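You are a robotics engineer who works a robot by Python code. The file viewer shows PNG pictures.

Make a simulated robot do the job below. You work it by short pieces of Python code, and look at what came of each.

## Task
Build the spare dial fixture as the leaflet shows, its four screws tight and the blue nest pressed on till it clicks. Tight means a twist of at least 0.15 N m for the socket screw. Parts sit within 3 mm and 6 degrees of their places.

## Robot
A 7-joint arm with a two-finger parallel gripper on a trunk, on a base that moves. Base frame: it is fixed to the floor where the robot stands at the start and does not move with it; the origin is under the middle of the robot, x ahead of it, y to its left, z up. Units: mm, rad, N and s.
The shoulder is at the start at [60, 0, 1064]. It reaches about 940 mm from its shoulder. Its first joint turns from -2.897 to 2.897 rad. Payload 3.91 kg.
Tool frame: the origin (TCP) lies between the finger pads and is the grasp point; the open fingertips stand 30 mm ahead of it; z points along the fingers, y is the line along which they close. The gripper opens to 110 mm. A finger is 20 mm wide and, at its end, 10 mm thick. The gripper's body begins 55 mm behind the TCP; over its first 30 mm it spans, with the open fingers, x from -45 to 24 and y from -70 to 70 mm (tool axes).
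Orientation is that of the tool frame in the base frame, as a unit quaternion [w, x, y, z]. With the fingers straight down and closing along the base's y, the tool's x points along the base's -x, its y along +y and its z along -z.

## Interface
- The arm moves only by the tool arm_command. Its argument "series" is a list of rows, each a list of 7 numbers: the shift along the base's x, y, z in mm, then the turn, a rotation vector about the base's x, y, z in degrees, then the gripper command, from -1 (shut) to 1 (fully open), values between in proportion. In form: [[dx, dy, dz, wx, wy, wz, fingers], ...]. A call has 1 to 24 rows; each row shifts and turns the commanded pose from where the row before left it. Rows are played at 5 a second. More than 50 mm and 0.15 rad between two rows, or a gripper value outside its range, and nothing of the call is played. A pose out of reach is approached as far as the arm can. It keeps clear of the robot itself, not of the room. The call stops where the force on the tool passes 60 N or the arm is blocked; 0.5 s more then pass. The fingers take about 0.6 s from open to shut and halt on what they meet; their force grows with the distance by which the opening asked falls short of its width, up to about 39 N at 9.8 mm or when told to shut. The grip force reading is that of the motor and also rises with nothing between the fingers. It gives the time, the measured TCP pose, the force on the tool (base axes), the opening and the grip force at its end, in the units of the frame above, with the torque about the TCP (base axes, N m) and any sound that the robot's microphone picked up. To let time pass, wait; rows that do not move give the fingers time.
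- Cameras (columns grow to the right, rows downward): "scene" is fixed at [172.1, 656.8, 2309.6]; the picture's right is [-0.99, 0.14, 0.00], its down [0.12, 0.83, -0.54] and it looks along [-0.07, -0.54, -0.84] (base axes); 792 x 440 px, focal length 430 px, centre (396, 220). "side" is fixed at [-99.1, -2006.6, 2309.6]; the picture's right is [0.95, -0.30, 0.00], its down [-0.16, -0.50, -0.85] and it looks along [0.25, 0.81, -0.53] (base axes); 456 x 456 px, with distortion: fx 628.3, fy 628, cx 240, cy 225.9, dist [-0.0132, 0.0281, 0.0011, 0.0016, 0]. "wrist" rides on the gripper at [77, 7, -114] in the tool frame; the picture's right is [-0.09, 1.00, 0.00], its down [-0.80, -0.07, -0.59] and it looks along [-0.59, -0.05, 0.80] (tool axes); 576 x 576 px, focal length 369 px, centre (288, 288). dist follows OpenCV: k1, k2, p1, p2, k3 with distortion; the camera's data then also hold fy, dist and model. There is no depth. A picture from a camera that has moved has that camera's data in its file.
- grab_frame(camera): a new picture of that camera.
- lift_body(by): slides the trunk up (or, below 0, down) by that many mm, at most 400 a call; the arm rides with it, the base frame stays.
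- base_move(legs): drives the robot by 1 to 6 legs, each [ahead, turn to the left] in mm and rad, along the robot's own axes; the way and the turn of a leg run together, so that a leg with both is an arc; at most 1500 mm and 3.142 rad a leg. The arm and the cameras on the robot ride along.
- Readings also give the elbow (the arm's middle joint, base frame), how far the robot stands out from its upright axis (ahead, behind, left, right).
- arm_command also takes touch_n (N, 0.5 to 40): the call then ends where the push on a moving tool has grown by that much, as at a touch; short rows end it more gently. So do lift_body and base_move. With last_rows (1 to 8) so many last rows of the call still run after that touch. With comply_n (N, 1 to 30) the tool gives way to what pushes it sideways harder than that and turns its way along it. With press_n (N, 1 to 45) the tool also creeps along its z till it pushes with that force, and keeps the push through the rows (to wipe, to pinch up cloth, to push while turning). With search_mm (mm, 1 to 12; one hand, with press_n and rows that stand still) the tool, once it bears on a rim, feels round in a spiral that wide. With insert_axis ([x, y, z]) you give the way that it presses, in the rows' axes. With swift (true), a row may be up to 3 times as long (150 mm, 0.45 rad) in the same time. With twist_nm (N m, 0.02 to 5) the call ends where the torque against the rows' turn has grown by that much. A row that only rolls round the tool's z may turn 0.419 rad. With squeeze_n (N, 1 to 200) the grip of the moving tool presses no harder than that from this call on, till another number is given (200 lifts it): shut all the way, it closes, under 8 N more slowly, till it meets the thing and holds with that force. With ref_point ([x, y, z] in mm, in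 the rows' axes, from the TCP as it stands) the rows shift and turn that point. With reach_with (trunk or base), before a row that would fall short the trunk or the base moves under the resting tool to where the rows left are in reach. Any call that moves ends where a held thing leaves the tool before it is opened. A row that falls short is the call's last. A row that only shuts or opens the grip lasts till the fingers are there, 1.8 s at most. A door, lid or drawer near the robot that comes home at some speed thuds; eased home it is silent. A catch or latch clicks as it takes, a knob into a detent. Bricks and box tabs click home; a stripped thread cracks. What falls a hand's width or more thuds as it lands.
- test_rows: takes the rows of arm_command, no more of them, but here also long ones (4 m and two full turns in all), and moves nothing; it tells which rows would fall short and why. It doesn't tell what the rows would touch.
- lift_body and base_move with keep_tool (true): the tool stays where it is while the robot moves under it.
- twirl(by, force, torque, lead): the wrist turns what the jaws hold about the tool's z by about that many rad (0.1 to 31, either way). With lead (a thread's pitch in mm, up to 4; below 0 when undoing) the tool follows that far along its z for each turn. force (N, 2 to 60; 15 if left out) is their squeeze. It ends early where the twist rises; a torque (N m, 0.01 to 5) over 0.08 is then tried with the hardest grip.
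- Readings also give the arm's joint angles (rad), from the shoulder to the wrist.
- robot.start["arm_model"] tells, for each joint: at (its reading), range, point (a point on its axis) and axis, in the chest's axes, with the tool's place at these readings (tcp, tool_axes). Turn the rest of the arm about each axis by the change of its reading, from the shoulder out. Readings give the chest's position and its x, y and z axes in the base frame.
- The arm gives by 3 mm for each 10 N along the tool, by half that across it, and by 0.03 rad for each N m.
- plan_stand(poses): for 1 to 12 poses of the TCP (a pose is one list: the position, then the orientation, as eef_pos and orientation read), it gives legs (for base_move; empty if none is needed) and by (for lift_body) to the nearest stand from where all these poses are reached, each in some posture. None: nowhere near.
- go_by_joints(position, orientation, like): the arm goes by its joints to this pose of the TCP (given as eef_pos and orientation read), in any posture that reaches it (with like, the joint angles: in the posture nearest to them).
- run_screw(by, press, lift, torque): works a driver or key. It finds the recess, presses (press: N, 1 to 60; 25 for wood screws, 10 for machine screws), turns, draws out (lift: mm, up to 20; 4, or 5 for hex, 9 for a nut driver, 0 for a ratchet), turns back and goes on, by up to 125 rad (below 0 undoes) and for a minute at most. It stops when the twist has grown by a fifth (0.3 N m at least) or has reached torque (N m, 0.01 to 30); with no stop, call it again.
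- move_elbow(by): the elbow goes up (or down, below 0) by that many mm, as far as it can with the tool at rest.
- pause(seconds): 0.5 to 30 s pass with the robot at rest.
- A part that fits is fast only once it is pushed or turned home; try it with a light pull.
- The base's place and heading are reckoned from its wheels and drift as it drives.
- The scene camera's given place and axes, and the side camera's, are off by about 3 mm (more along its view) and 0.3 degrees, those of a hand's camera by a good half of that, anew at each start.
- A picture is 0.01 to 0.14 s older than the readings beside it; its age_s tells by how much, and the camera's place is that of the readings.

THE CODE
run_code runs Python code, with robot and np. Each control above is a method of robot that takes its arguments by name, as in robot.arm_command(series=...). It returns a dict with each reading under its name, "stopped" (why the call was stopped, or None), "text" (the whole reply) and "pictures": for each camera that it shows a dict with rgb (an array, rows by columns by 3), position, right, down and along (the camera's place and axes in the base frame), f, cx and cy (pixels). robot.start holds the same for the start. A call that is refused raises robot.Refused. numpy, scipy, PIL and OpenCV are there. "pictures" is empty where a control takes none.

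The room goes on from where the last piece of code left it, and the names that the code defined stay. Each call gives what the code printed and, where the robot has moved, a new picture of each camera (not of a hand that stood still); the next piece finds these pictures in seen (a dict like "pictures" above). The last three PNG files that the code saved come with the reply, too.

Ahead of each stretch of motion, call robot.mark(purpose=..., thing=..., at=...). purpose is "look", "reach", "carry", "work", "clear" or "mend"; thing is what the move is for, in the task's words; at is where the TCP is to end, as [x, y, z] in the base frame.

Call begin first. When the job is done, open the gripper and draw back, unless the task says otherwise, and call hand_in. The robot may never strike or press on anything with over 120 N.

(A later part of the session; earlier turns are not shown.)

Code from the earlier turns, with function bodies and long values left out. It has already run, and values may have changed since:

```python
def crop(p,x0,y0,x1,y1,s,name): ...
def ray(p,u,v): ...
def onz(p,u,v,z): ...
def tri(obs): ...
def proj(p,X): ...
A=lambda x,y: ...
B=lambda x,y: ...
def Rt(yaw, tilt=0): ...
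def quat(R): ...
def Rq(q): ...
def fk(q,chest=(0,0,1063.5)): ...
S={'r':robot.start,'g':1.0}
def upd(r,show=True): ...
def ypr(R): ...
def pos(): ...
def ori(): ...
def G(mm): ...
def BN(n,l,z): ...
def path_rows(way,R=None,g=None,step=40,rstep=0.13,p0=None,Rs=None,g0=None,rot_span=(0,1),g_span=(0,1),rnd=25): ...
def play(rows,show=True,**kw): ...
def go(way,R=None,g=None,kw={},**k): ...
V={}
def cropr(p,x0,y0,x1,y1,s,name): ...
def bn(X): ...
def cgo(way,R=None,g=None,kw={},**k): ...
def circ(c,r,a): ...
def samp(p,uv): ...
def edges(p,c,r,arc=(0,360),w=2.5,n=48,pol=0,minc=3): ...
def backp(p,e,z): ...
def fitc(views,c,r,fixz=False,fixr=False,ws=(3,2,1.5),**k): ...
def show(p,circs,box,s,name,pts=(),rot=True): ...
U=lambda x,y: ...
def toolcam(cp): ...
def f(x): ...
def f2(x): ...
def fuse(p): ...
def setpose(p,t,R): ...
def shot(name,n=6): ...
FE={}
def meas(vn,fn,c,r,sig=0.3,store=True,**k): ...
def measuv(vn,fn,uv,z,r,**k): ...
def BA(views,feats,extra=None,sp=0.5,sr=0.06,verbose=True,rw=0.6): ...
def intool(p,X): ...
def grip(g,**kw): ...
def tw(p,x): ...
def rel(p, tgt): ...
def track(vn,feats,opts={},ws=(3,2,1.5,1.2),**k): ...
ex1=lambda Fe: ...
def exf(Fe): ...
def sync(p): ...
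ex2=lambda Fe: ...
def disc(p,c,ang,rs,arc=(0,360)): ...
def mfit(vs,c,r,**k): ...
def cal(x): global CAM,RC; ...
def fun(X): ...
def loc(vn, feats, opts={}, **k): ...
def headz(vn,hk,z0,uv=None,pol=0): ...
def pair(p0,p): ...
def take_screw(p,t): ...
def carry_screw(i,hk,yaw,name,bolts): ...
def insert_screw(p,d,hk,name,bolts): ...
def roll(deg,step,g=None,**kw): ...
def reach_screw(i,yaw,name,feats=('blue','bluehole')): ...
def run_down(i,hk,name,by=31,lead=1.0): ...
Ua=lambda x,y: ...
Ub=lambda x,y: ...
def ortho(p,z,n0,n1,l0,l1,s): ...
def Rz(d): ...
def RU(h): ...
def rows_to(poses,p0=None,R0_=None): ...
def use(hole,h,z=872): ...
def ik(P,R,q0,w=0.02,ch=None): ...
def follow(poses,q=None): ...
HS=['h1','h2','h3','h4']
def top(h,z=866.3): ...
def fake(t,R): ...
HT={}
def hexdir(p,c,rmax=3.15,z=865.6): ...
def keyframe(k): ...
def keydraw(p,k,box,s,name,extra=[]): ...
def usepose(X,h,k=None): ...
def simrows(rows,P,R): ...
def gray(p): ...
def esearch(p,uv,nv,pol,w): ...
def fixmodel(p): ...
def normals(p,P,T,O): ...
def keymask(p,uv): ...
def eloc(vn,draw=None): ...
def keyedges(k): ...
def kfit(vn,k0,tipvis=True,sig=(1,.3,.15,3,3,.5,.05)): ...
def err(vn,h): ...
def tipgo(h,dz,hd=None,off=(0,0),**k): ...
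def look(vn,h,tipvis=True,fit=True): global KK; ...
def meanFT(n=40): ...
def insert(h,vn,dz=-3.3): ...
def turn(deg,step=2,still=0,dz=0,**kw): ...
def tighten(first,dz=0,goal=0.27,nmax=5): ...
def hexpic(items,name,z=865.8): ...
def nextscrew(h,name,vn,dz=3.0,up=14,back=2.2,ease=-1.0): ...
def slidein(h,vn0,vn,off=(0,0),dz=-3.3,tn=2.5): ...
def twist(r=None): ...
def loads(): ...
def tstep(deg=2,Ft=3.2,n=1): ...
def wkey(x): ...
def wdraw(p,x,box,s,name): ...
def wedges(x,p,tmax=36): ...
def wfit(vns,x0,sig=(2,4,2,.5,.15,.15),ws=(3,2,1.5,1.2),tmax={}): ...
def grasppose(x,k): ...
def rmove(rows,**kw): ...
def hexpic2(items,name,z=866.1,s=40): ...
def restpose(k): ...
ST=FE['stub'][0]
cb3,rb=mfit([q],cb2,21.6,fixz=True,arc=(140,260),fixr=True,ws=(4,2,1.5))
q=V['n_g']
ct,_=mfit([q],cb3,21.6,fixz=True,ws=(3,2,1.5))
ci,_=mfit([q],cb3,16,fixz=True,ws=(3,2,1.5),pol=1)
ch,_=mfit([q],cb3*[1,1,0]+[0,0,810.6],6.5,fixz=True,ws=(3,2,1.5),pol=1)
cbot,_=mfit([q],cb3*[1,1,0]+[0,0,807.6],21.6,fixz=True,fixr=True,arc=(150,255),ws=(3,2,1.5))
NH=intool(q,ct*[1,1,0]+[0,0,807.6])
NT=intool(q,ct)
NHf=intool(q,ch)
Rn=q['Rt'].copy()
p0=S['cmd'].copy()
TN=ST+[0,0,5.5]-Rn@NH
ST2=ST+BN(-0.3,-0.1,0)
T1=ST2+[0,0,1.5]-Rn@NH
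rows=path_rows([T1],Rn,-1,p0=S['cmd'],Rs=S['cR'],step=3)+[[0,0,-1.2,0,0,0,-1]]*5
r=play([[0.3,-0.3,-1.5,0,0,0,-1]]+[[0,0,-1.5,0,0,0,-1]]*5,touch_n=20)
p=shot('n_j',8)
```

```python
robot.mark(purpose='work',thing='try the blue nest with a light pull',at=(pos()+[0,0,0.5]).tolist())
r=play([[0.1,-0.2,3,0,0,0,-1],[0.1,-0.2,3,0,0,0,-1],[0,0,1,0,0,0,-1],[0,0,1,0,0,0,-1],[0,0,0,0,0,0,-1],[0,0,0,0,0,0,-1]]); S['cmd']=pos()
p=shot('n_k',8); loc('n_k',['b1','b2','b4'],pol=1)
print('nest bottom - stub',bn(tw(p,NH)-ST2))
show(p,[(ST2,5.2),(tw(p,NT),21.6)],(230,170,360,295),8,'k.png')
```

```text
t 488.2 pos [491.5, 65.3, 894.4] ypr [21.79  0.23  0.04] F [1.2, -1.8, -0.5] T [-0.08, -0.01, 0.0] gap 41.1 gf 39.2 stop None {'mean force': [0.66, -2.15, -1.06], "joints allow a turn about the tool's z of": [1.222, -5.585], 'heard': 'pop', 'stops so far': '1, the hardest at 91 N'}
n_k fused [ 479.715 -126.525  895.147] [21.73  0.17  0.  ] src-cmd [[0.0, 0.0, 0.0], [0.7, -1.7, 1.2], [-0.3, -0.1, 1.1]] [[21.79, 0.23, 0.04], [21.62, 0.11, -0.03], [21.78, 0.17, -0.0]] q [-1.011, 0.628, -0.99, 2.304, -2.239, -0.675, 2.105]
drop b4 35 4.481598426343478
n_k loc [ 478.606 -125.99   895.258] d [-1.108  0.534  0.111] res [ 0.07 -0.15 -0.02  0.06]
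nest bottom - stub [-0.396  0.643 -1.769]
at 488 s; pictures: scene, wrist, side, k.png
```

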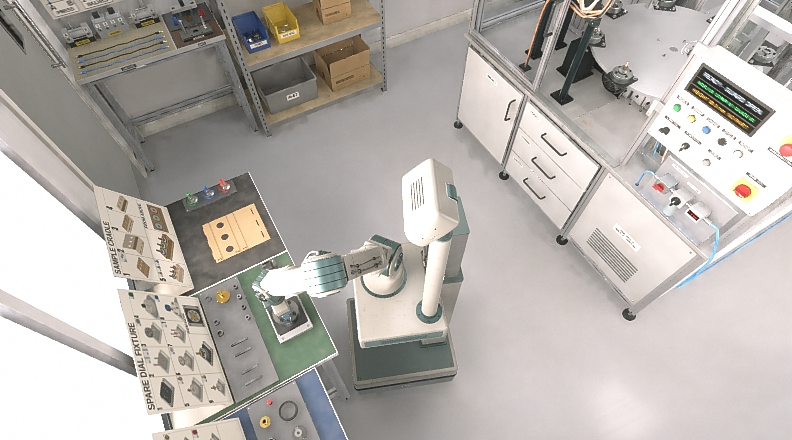

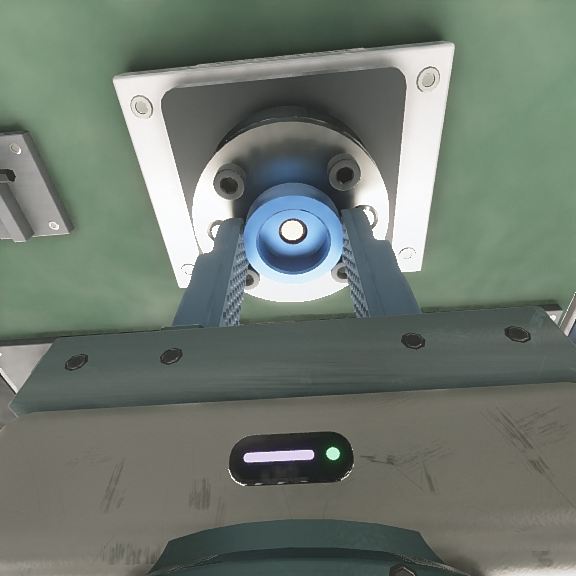

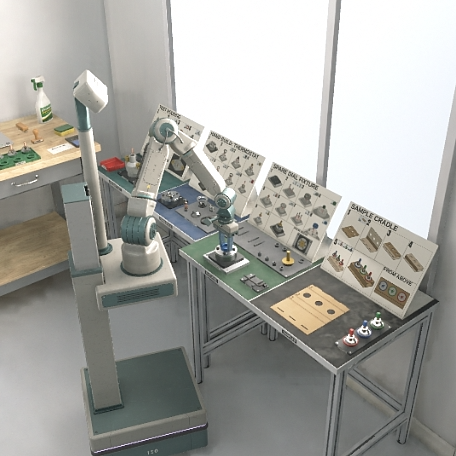

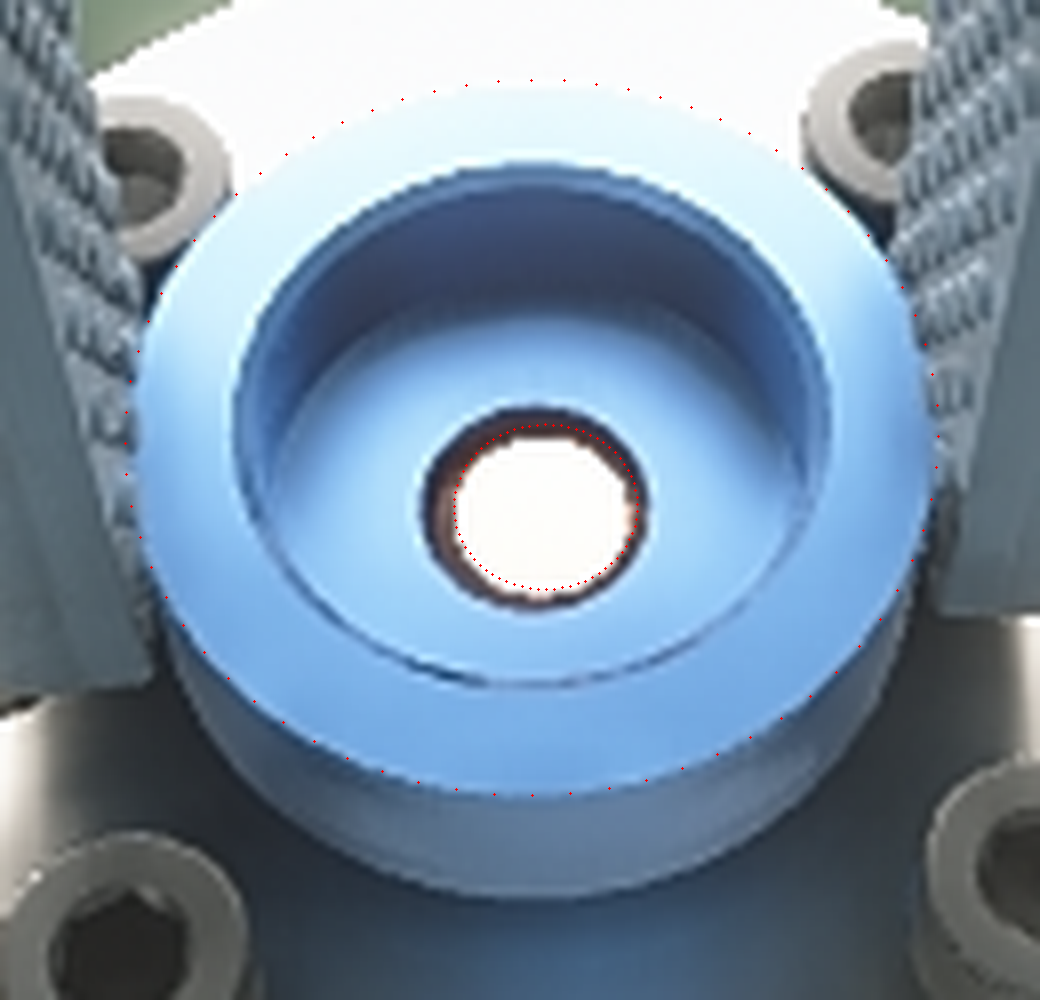

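```python
robot.mark(purpose='work',thing='lift the blue nest clear and press it home again',at=(pos()-[0,0,2.5]).tolist())
s=BN(0.2,-1.0,0)
r=play([[0,0,2,0,0,0,-1],[float(s[0]),float(s[1]),4,0,0,0,-1],[0,0,3,0,0,0,-1]]); S['cmd']=pos()
p=shot('n_l',8); loc('n_l',['b1','b2','b4'],pol=1)
print('nest bottom - stub',bn(tw(p,NH)-ST2))
show(p,[(ST2,5.2),(tw(p,NT),21.6)],(230,170,360,295),8,'k.png')
```

```text
t 489.1 pos [492.0, 65.5, 903.0] ypr [21.79  0.32  0.18] F [-0.2, 0.7, -1.3] T [-0.05, 0.03, 0.05] gap 41.1 gf 39.0 stop None {"joints allow a turn about the tool's z of": [1.222, -5.585], 'stops so far': '1, the hardest at 91 N'}
n_l fused [ 479.881 -126.729  903.16 ] [21.77  0.26  0.16] src-cmd [[0.0, 0.0, 0.0], [0.0, -1.9, 0.0], [-0.7, -0.5, 0.4]] [[21.79, 0.32, 0.18], [21.68, 0.26, 0.22], [21.84, 0.19, 0.08]] q [-1.026, 0.616, -1.014, 2.299, -2.265, -0.696, 2.122]
drop b4 36 4.573905689494587
n_l loc [ 479.12  -126.711  903.352] d [-0.762  0.018  0.192] res [ 0.06 -0.13 -0.07  0.06]
nest bottom - stub [0.065 0.007 6.326]
at 489 s; pictures: scene, wrist, side, k.png
```

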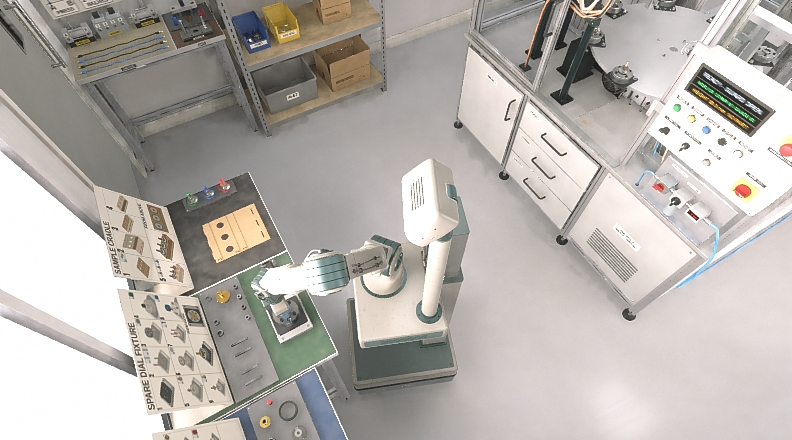

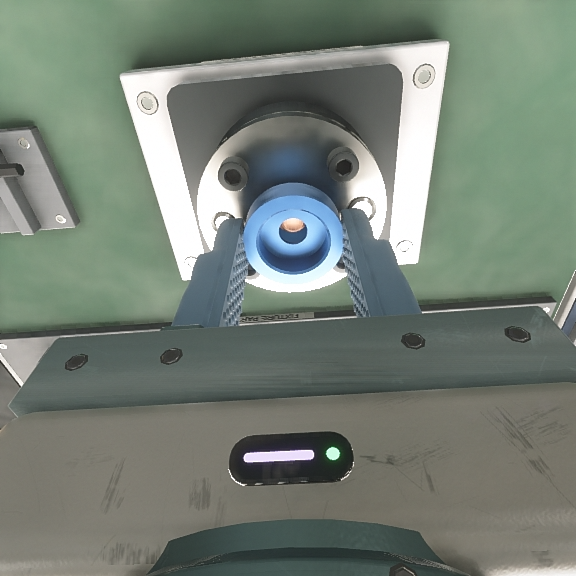

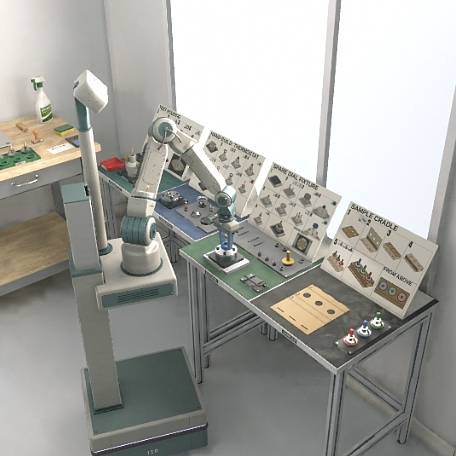

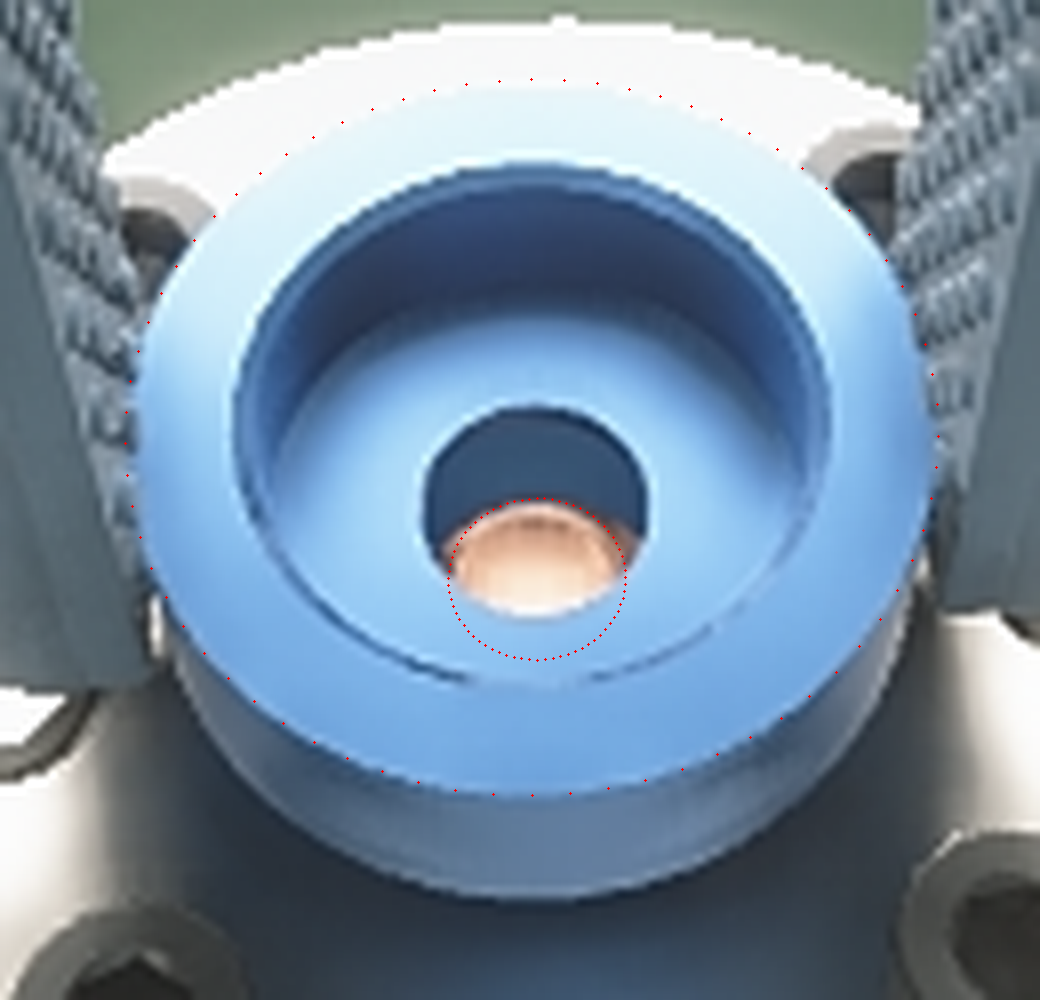

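```python
s=BN(-0.1,-0.2,0)
r=play([[float(s[0]),float(s[1]),-2.5,0,0,0,-1],[0,0,-3,0,0,0,-1]]+[[0,0,-1.6,0,0,0,-1]]*7+[[0,0,0,0,0,0,-1]]*2,touch_n=21); S['cmd']=pos()
p=shot('n_m',8); loc('n_m',['b1','b2','b4'],pol=1)
print('nest bottom - stub',bn(tw(p,NH)-ST2))
show(p,[(ST2,5.2),(tw(p,NT),21.6)],(230,170,360,295),8,'k.png')
```

```text
t 491.5 pos [492.6, 63.5, 893.1] ypr [21.79  0.2   0.16] F [-0.7, -0.7, 15.1] T [-0.02, 0.1, 0.03] gap 41.1 gf 39.2 stop None {'mean force': [-0.92, -0.51, 15.44], "joints allow a turn about the tool's z of": [1.222, -5.585], 'heard': 'snap', 'stops so far': '1, the hardest at 91 N'}
n_m fused [ 478.968 -127.103  892.271] [21.77  0.19  0.16] src-cmd [[0.0, 0.0, 0.0], [-1.7, 1.5, -1.4], [-1.1, 1.2, -1.1]] [[21.79, 0.2, 0.16], [21.76, 0.22, 0.21], [21.75, 0.13, 0.12]] q [-0.997, 0.637, -0.977, 2.302, -2.225, -0.674, 2.089]
n_m loc [ 478.676 -127.124  892.19 ] d [-0.291 -0.021 -0.081] res [ 0.03 -0.02 -0.   -0.01 -0.06 -0.02]
nest bottom - stub [-0.331 -0.403 -4.836]
at 492 s; pictures: scene, wrist, side, k.png
```

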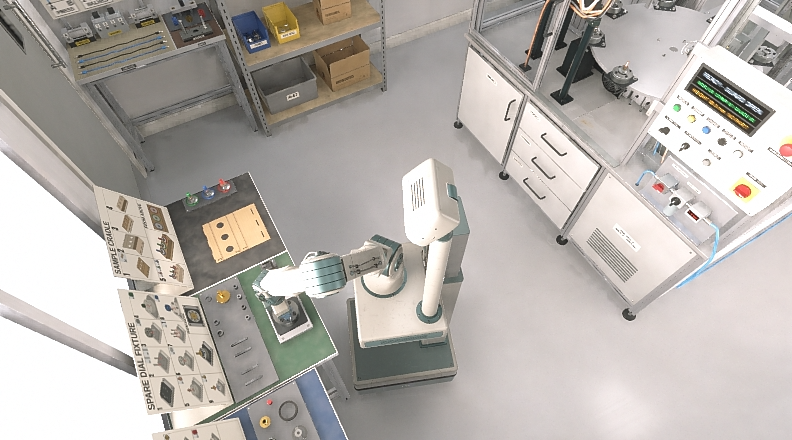

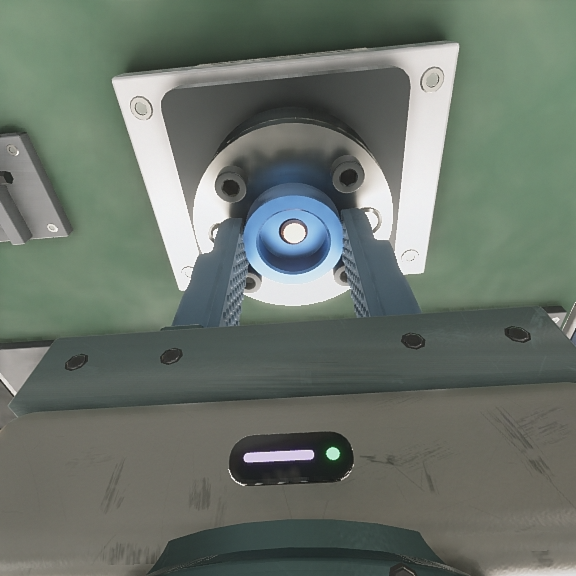

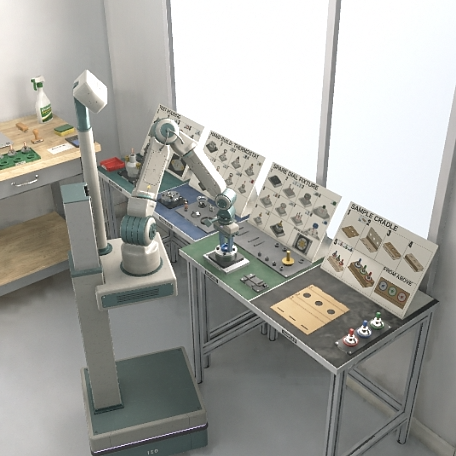

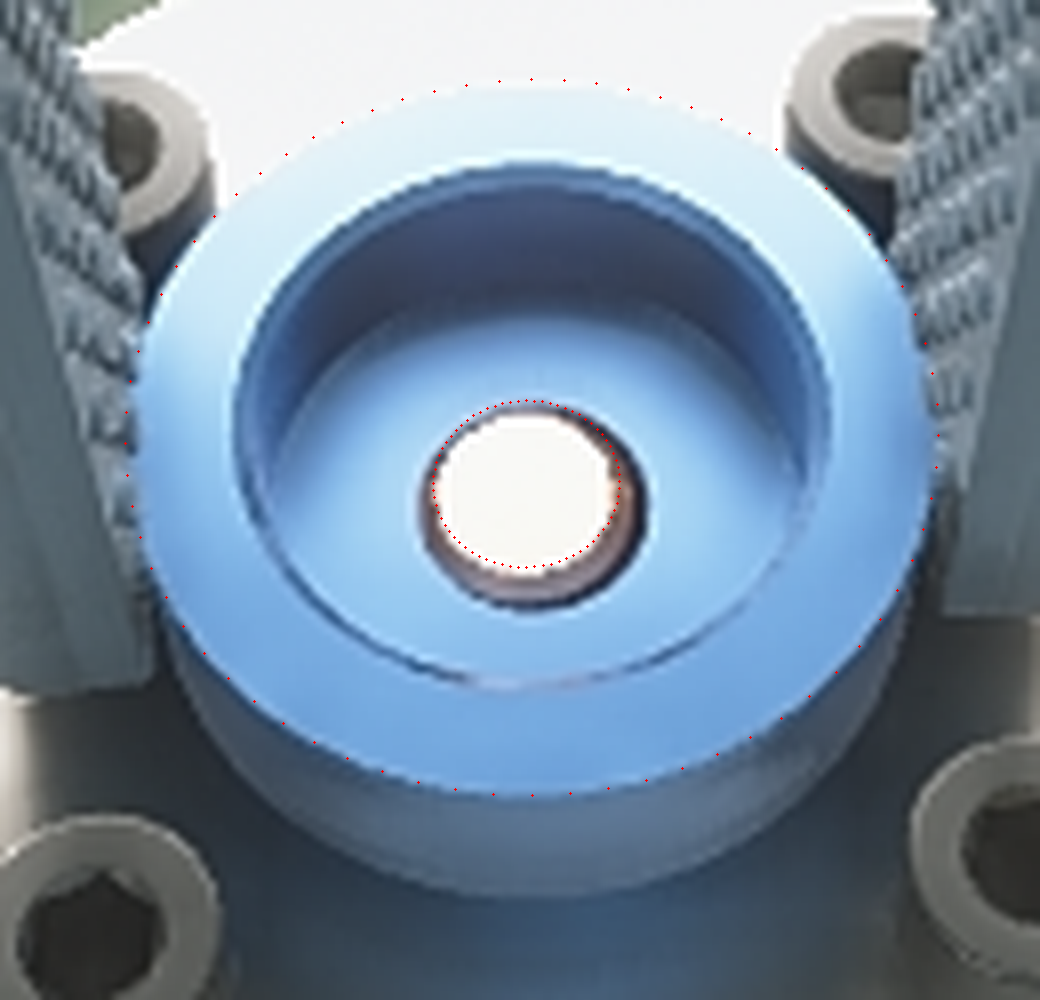

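```python
robot.mark(purpose='work',thing='try the blue nest with a light pull',at=pos().tolist())
Z0=[0,0,0,0,0,0,-1]
r=play([[0,0,2.2,0,0,0,-1],[0,0,1.6,0,0,0,-1],[0,0,0.9,0,0,0,-1],Z0,Z0]); i=0
while r['mean force'][2]>-2.2 and 'heard' not in r and i<2:
    dz=float(np.clip((r['mean force'][2]+3.0)/3.6,0.4,1.0)); r=play([[0,0,dz,0,0,0,-1],Z0,Z0]); i+=1
S['cmd']=pos()
p=shot('n_n',8); loc('n_n',['b1','b2','b4'],pol=1)
print('nest bottom - stub',bn(tw(p,NH)-ST2))
show(p,[(ST2,5.2),(tw(p,NT),21.6)],(230,170,360,295),8,'k.png')
```

```text
t 492.6 pos [492.6, 63.5, 893.2] ypr [21.79  0.32  0.18] F [0.1, -0.6, 0.0] T [-0.02, -0.01, -0.01] gap 41.1 gf 38.6 stop None {'mean force': [0.21, -0.55, 0.0], "joints allow a turn about the tool's z of": [1.222, -5.585], 'stops so far': '1, the hardest at 91 N'}
t 493.3 pos [492.6, 63.5, 893.2] ypr [21.79  0.32  0.18] F [-0.8, -0.4, -2.9] T [0.01, -0.03, 0.0] gap 41.1 gf 39.3 stop None {'mean force': [-0.11, -0.13, -3.22], "joints allow a turn about the tool's z of": [1.222, -5.585], 'stops so far': '1, the hardest at 91 N'}
n_n fused [ 479.297 -127.236  892.482] [21.73  0.24  0.14] src-cmd [[0.0, 0.0, 0.0], [-0.8, 1.1, -1.0], [-1.0, 1.2, -1.2]] [[21.79, 0.32, 0.18], [21.67, 0.21, 0.15], [21.74, 0.19, 0.1]] q [-1.0, 0.635, -0.981, 2.304, -2.227, -0.674, 2.091]
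n_n loc [ 478.701 -127.118  892.24 ] d [-0.596  0.118 -0.242] res [-0.01 -0.06  0.02 -0.   -0.01 -0.05]
nest bottom - stub [-0.339 -0.406 -4.786]
at 493 s; pictures: scene, wrist, side, k.png
```

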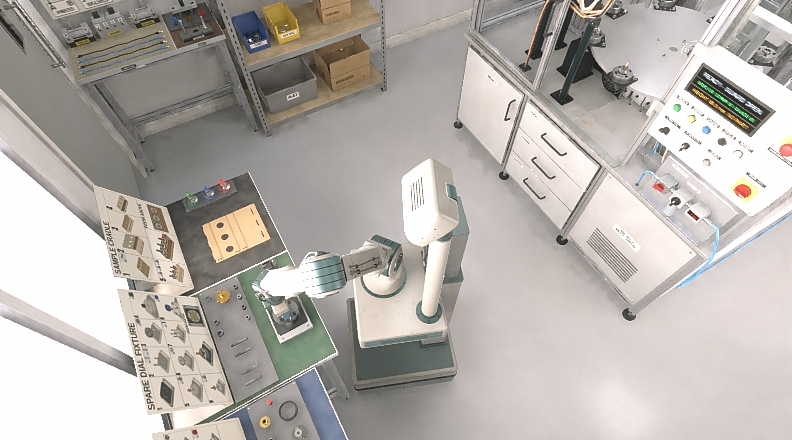

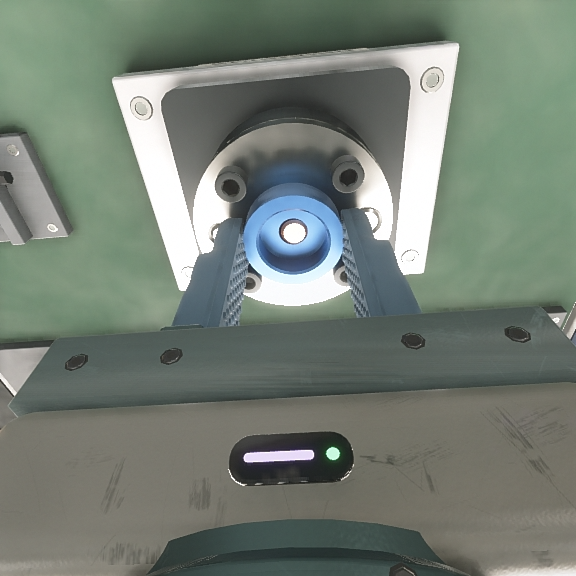

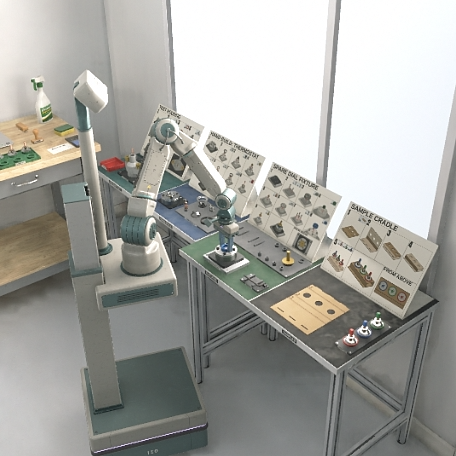

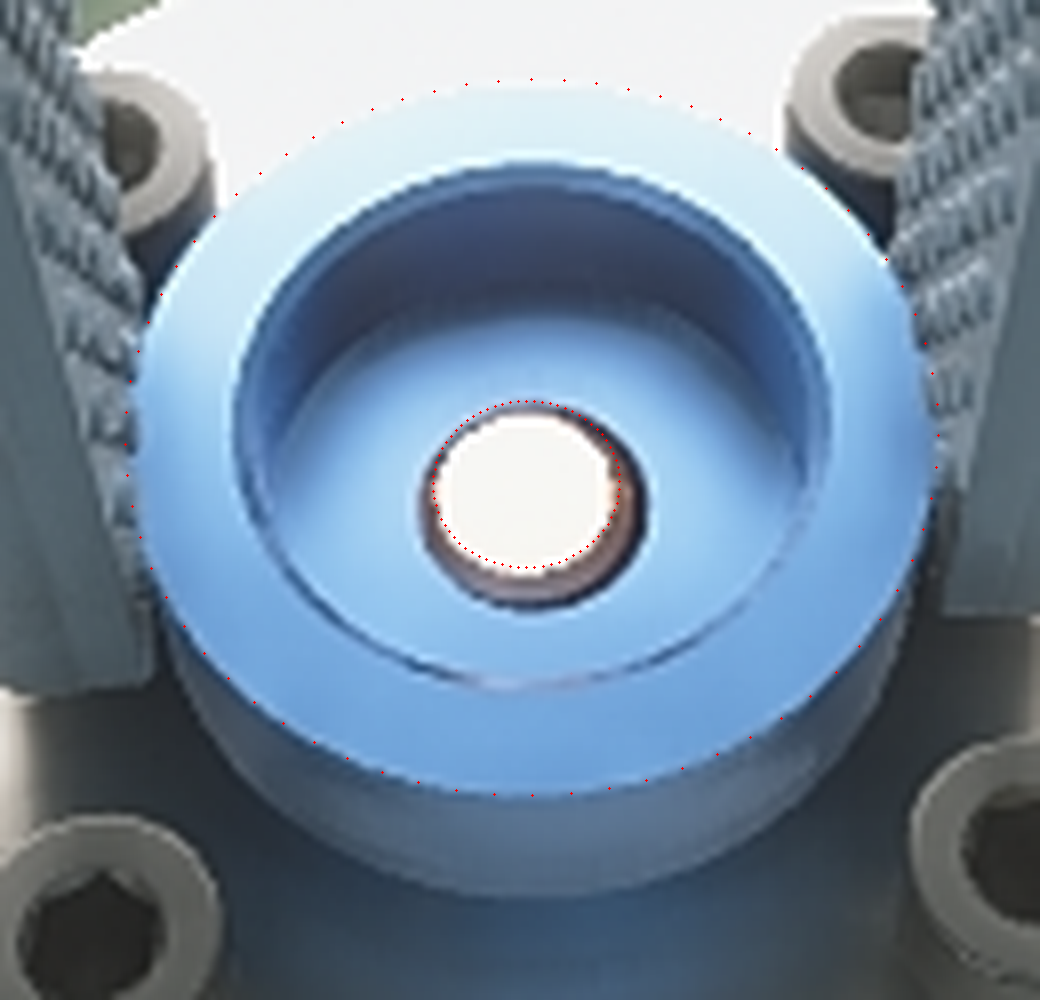

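```python
p=V['n_n']; NC=tw(p,NT); print('nest top centre',bn(NC)); sync(p)
robot.mark(purpose='clear',thing='blue nest',at=(pos()+[0,0,30]).tolist())
play([[0,0,-0.9,0,0,0,-1],[0,0,0,0,0,0,G(51)]])
GD=FE['gold'][0].copy(); TG=GD*[1,1,0]+[0,0,872]
p0=S['cmd'].copy()
robot.mark(purpose='reach',thing='gold part with the stem (leaflet step 9)',at=TG.tolist())
cgo([p0+[0,0,42],TG+[0,0,58],TG+[0,0,38]],Rt(21.8),G(32),step=38,rnd=22,g_span=(.3,.8))
p=shot('g_a',8); q=shot('g_b',8); print(np.abs(p['rgb'].astype(float)-q['rgb'])[100:290,230:360].mean())
cg,rg=mfit([q],GD,24.7,fixz=True,ws=(4,2,1.5),arc=(90,310))
cs,rs=mfit([q],cg*[1,1,0]+[0,0,868.4],6,fixz=True,ws=(4,2,1.5))
show(q,[(cg,rg),(cs,rs)],(210,100,370,270),6,'k.png')
```

```text
nest top centre [ 477.727 -127.174  872.414]
t 494.0 pos [492.0, 64.0, 891.4] ypr [21.68  0.11  0.02] F [0.1, 0.5, -0.3] T [0.0, -0.01, 0.0] gap 51.5 gf 0.2 stop None {"joints allow a turn about the tool's z of": [1.222, -5.585], 'stops so far': '1, the hardest at 91 N'}
t 496.5 pos [723.5, -42.5, 910.2] ypr [21.68 -0.09 -0.13] F [-0.1, -0.4, 0.0] T [0.01, 0.03, -0.01] gap 33.4 gf 0.1 stop None {"joints allow a turn about the tool's z of": [1.047, -5.411], 'stops so far': '1, the hardest at 91 N'}
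   read-cmd [-1.556 -0.511  0.2  ] bn [ 653.37  -313.634  910.2  ]
g_a fused [ 653.106 -313.264  910.466] [21.66 -0.04 -0.07] src-cmd [[-1.6, 0.1, 0.2], [-2.1, 0.4, 0.2], [-2.0, 1.0, 1.0]] [[21.68, -0.09, -0.13], [21.56, 0.03, -0.01], [21.73, -0.06, -0.06]] q [-0.469, 1.005, -0.927, 1.461, -2.288, -1.11, 2.142]
g_b fused [ 653.106 -313.264  910.466] [21.66 -0.04 -0.07] src-cmd [[-1.6, 0.1, 0.2], [-2.1, 0.4, 0.2], [-2.0, 1.0, 1.0]] [[21.68, -0.09, -0.13], [21.56, 0.03, -0.01], [21.73, -0.06, -0.06]] q [-0.469, 1.005, -0.927, 1.461, -2.288, -1.11, 2.142]
0.8886234817813765
[ 654.263 -313.791  823.303] 24.67 0.19 [48]
[ 653.96  -313.837  868.4  ] 6.11 0.05 [48]
at 496 s; pictures: scene, wrist, side, k.png
```

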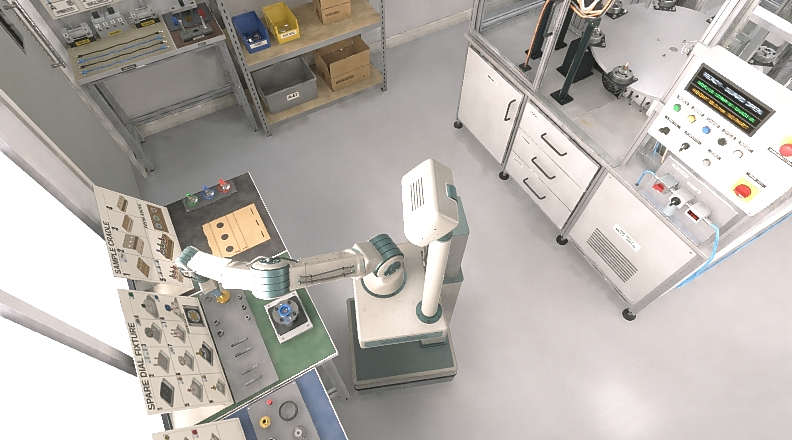

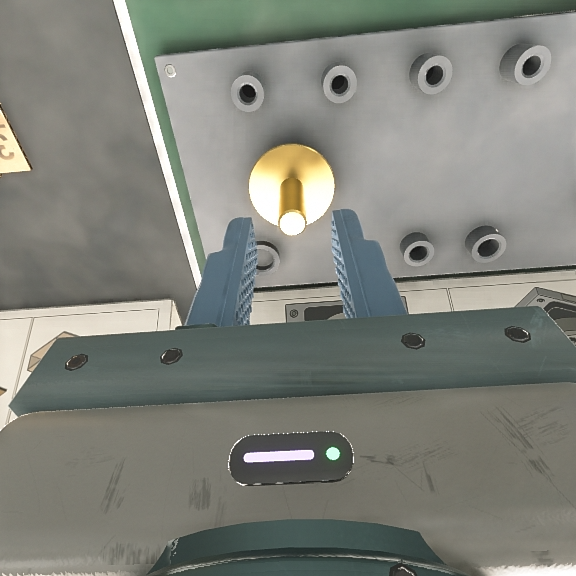

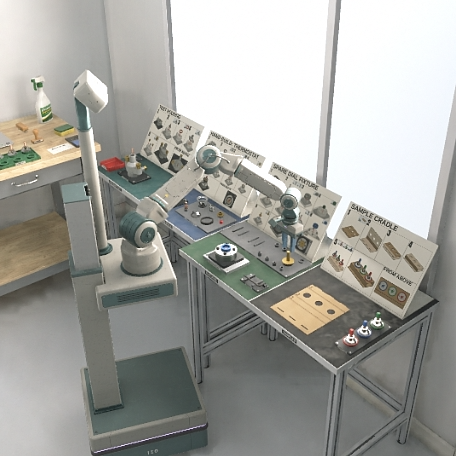

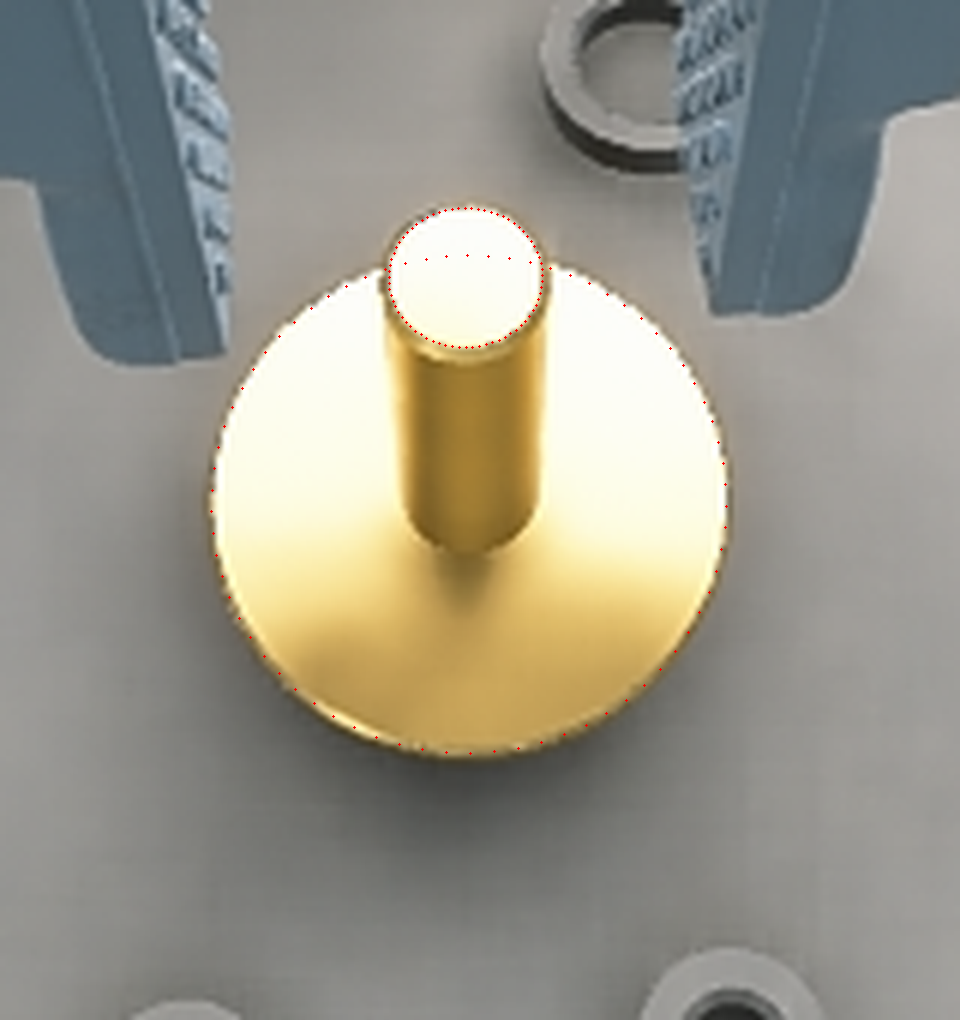

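```python
sync(V['g_b']); TG=(cg+cs)/2*[1,1,0]+[0,0,872]
r=cgo([TG+[0,0,28],TG],Rt(21.8),G(24),step=12,rnd=5)
q=shot('g_c',8); cg2,rg=mfit([q],cg,24.7,fixz=True,fixr=True,ws=(4,2,1.5),arc=(130,275)); d=intool(q,cg2); print(d)
if not r['stopped'] and abs(d[0])<2 and abs(d[1])<1.5:
    grip(-1); q=shot('g_d',8)
cropr(q,220,130,370,320,6,'k.png')
crop(V['k_c'],0,140,110,240,9,'o1.png');
```

```text
t 497.8 pos [728.9, -40.9, 870.8] ypr [21.9  -0.09 -0.13] F [0.1, 0.3, 0.1] T [-0.04, -0.02, -0.01] gap 24.7 gf 0.0 stop None {"joints allow a turn about the tool's z of": [1.047, -5.411], 'stops so far': '1, the hardest at 91 N'}
   read-cmd [ 4.645  1.485 -1.2  ] bn [ 658.973 -314.201  870.8  ]
g_c fused [ 657.767 -313.532  870.851] [21.79 -0.1  -0.11] src-cmd [[4.9, -0.4, -1.2], [3.0, 0.4, -1.0], [3.1, 0.9, -1.2]] [[21.9, -0.09, -0.13], [21.75, -0.1, -0.09], [21.72, -0.12, -0.11]] q [-0.452, 1.066, -0.892, 1.456, -2.243, -1.056, 2.122]
[ 655.946 -313.597  823.303] 24.7 0.08 [48]
[ 1.907  0.01  47.544]
t 498.4 pos [729.1, -41.0, 871.2] ypr [21.9  -0.09 -0.13] F [0.2, -0.2, 0.5] T [-0.04, 0.0, -0.01] gap 13.4 gf 39.0 stop None {'mean force': [0.04, 0.19, -0.11], "joints allow a turn about the tool's z of": [1.047, -5.411], 'stops so far': '1, the hardest at 91 N'}
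g_d fused [ 657.837 -313.637  871.12 ] [21.79 -0.11 -0.11] src-cmd [[5.0, -0.6, -0.8], [3.0, 0.4, -1.0], [3.2, 0.7, -0.8]] [[21.9, -0.09, -0.13], [21.75, -0.1, -0.09], [21.72, -0.12, -0.12]] q [-0.452, 1.066, -0.892, 1.456, -2.243, -1.056, 2.122]
at 498 s; pictures: scene, wrist, side, k.png, o1.png
```

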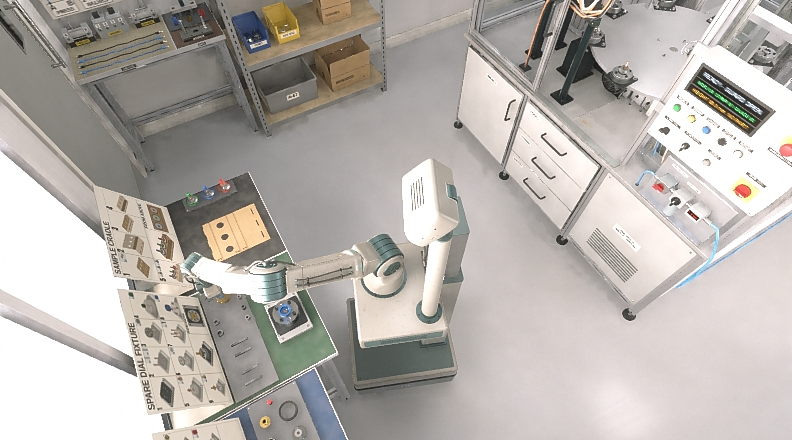

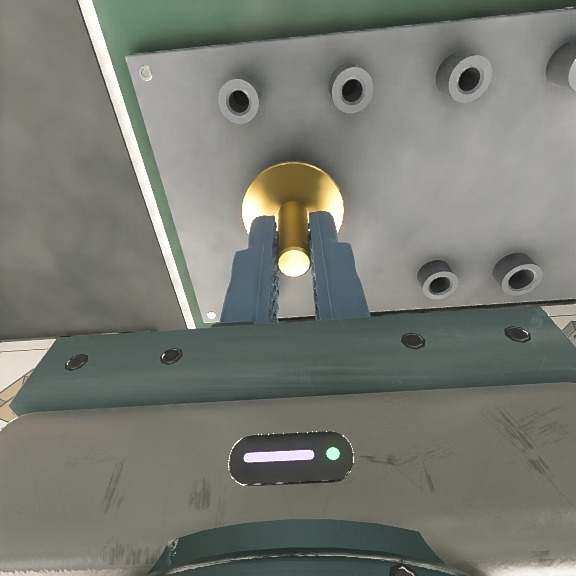

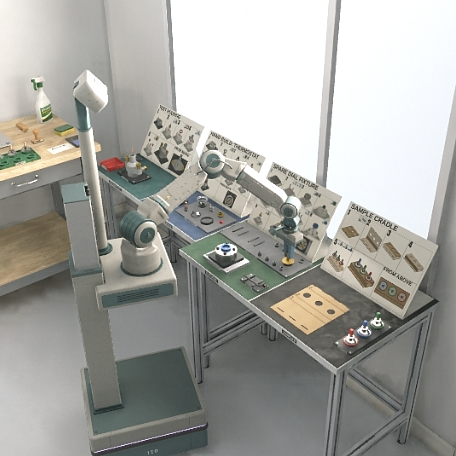

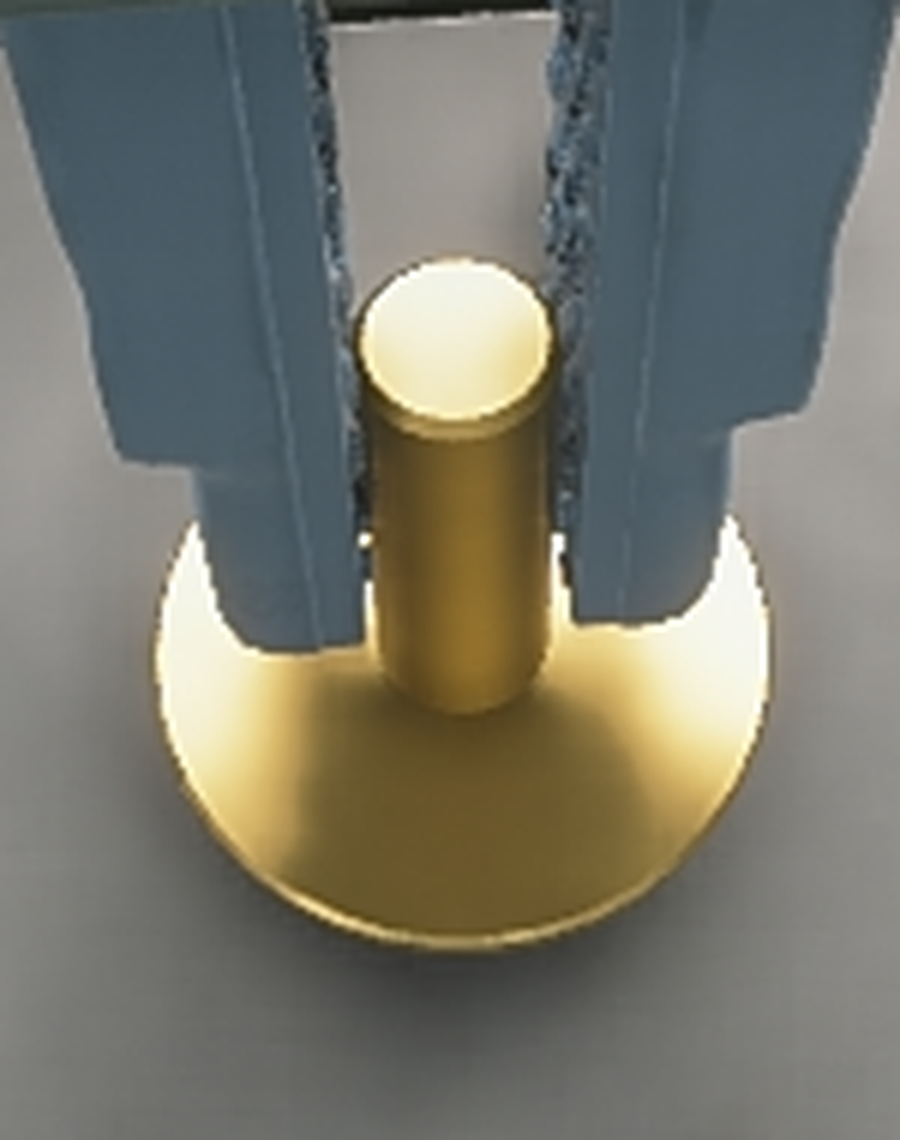

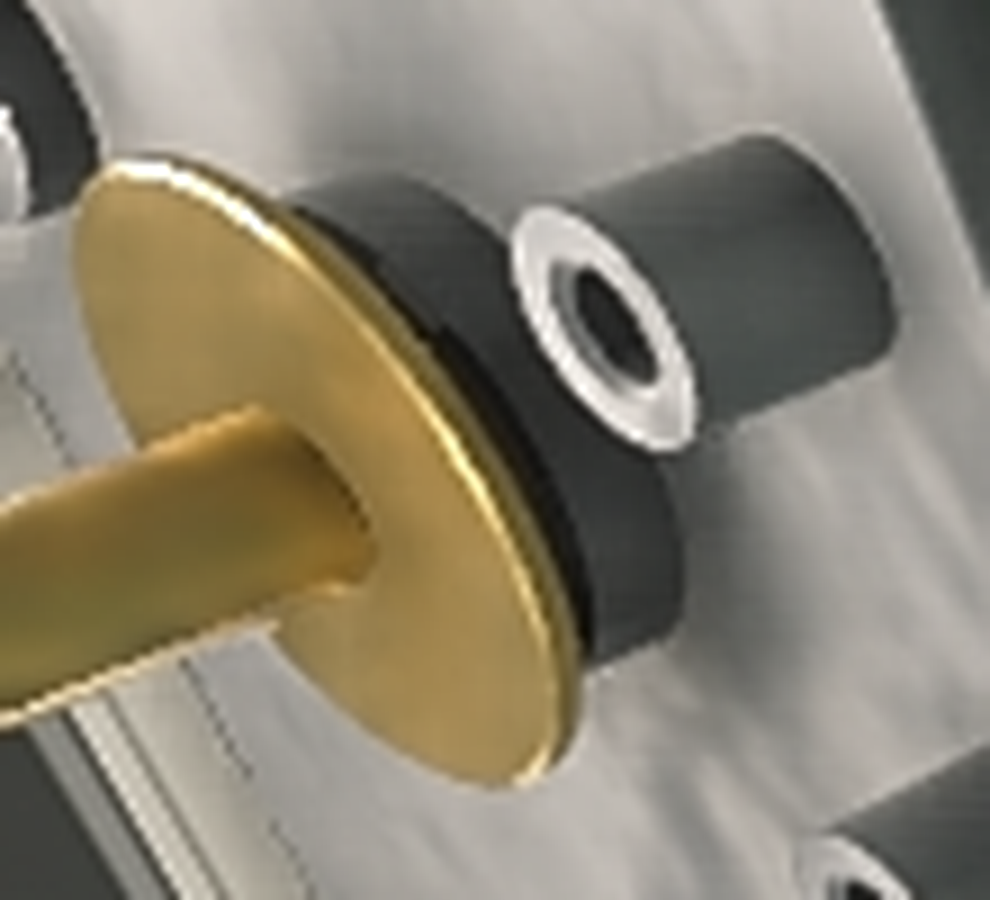

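```python
q=V['g_d']
cg3,rg=mfit([q],cg2,24.7,fixz=True,ws=(3,2,1.5),arc=(95,310)); cs3,rs=mfit([q],cg2*[1,1,0]+[0,0,868.4],6.1,fixz=True,ws=(3,2,1.5),pol=-1)
print(intool(q,cg3),intool(q,cs3))
GF=intool(q,cg3); GS=intool(q,cs3); GB=intool(q,(cg3+cs3)/2*[1,1,0]+[0,0,807.6]); Rg=q['Rt'].copy(); sync(q); p0=S['cmd'].copy()
TP=NC+[0,0,6]-Rg@GB
robot.mark(purpose='carry',thing='gold part into the blue nest',at=(TP-[0,0,15]).tolist())
rows=[[0,0,3,0,0,0,-1],[0,0,6,0,0,0,-1],[0,0,9,0,0,0,-1]]+path_rows([p0+[0,0,85],TP+[0,0,20],TP],Rg,-1,p0=p0+[0,0,18],Rs=Rg,step=36,rnd=30)
play(rows); S['cmd']=TP
p=shot('g_e',8); loc('g_e',['b1','b2','b3','b4'],pol=1)
cs4,_=mfit([p],tw(p,GS),6.1,fixz=True,ws=(3,2,1.5),pol=-1); cg4,_=mfit([p],tw(p,GF),24.7,fixz=True,ws=(2,1.5),arc=(95,310)); print(intool(p,cg4),intool(p,cs4))
print('boss - nest',bn(tw(p,GB)-NC))
show(p,[(NC,21.6),(tw(p,GF),24.7)]+[(HT[h],3.7) for h in HS],(190,90,400,300),5,'k.png')
```

```text
[ 655.828 -313.762  823.303] 24.58 0.11 [46]
[ 655.952 -313.678  868.4  ] 6.09 0.04 [48]
[ 2.096 -0.049 47.813] [ 1.89  -0.052  2.716]
t 501.8 pos [490.7, 63.6, 943.1] ypr [21.9  -0.09 -0.13] F [0.1, 0.5, -2.0] T [-0.02, 0.0, 0.01] gap 13.4 gf 38.2 stop None {"joints allow a turn about the tool's z of": [1.222, -5.585], 'stops so far': '1, the hardest at 91 N'}
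g_e fused [ 478.4   -127.064  943.246] [21.77 -0.1  -0.07] src-cmd [[-1.5, -0.1, 1.2], [-1.4, 0.9, 1.3], [-0.9, -0.7, 1.5]] [[21.9, -0.09, -0.13], [21.7, -0.06, -0.04], [21.72, -0.16, -0.05]] q [-1.147, 0.55, -1.159, 2.285, -2.384, -0.771, 2.217]
drop b3 34 4.468105889874701
drop b4 36 4.432902067210817
g_e loc [ 477.688 -126.605  943.307] d [-0.712  0.459  0.062] res [ 0.08 -0.06 -0.01 -0.02]
[ 476.009 -126.621  940.588] 6.07 0.06 [38]
[ 475.56  -126.822  895.492] 24.85 0.2 [46]
[ 2.195 -0.187 47.813] [ 1.683 -0.028  2.717]
boss - nest [-2.011  0.546  7.374]
at 502 s; pictures: scene, wrist, side, k.png
```

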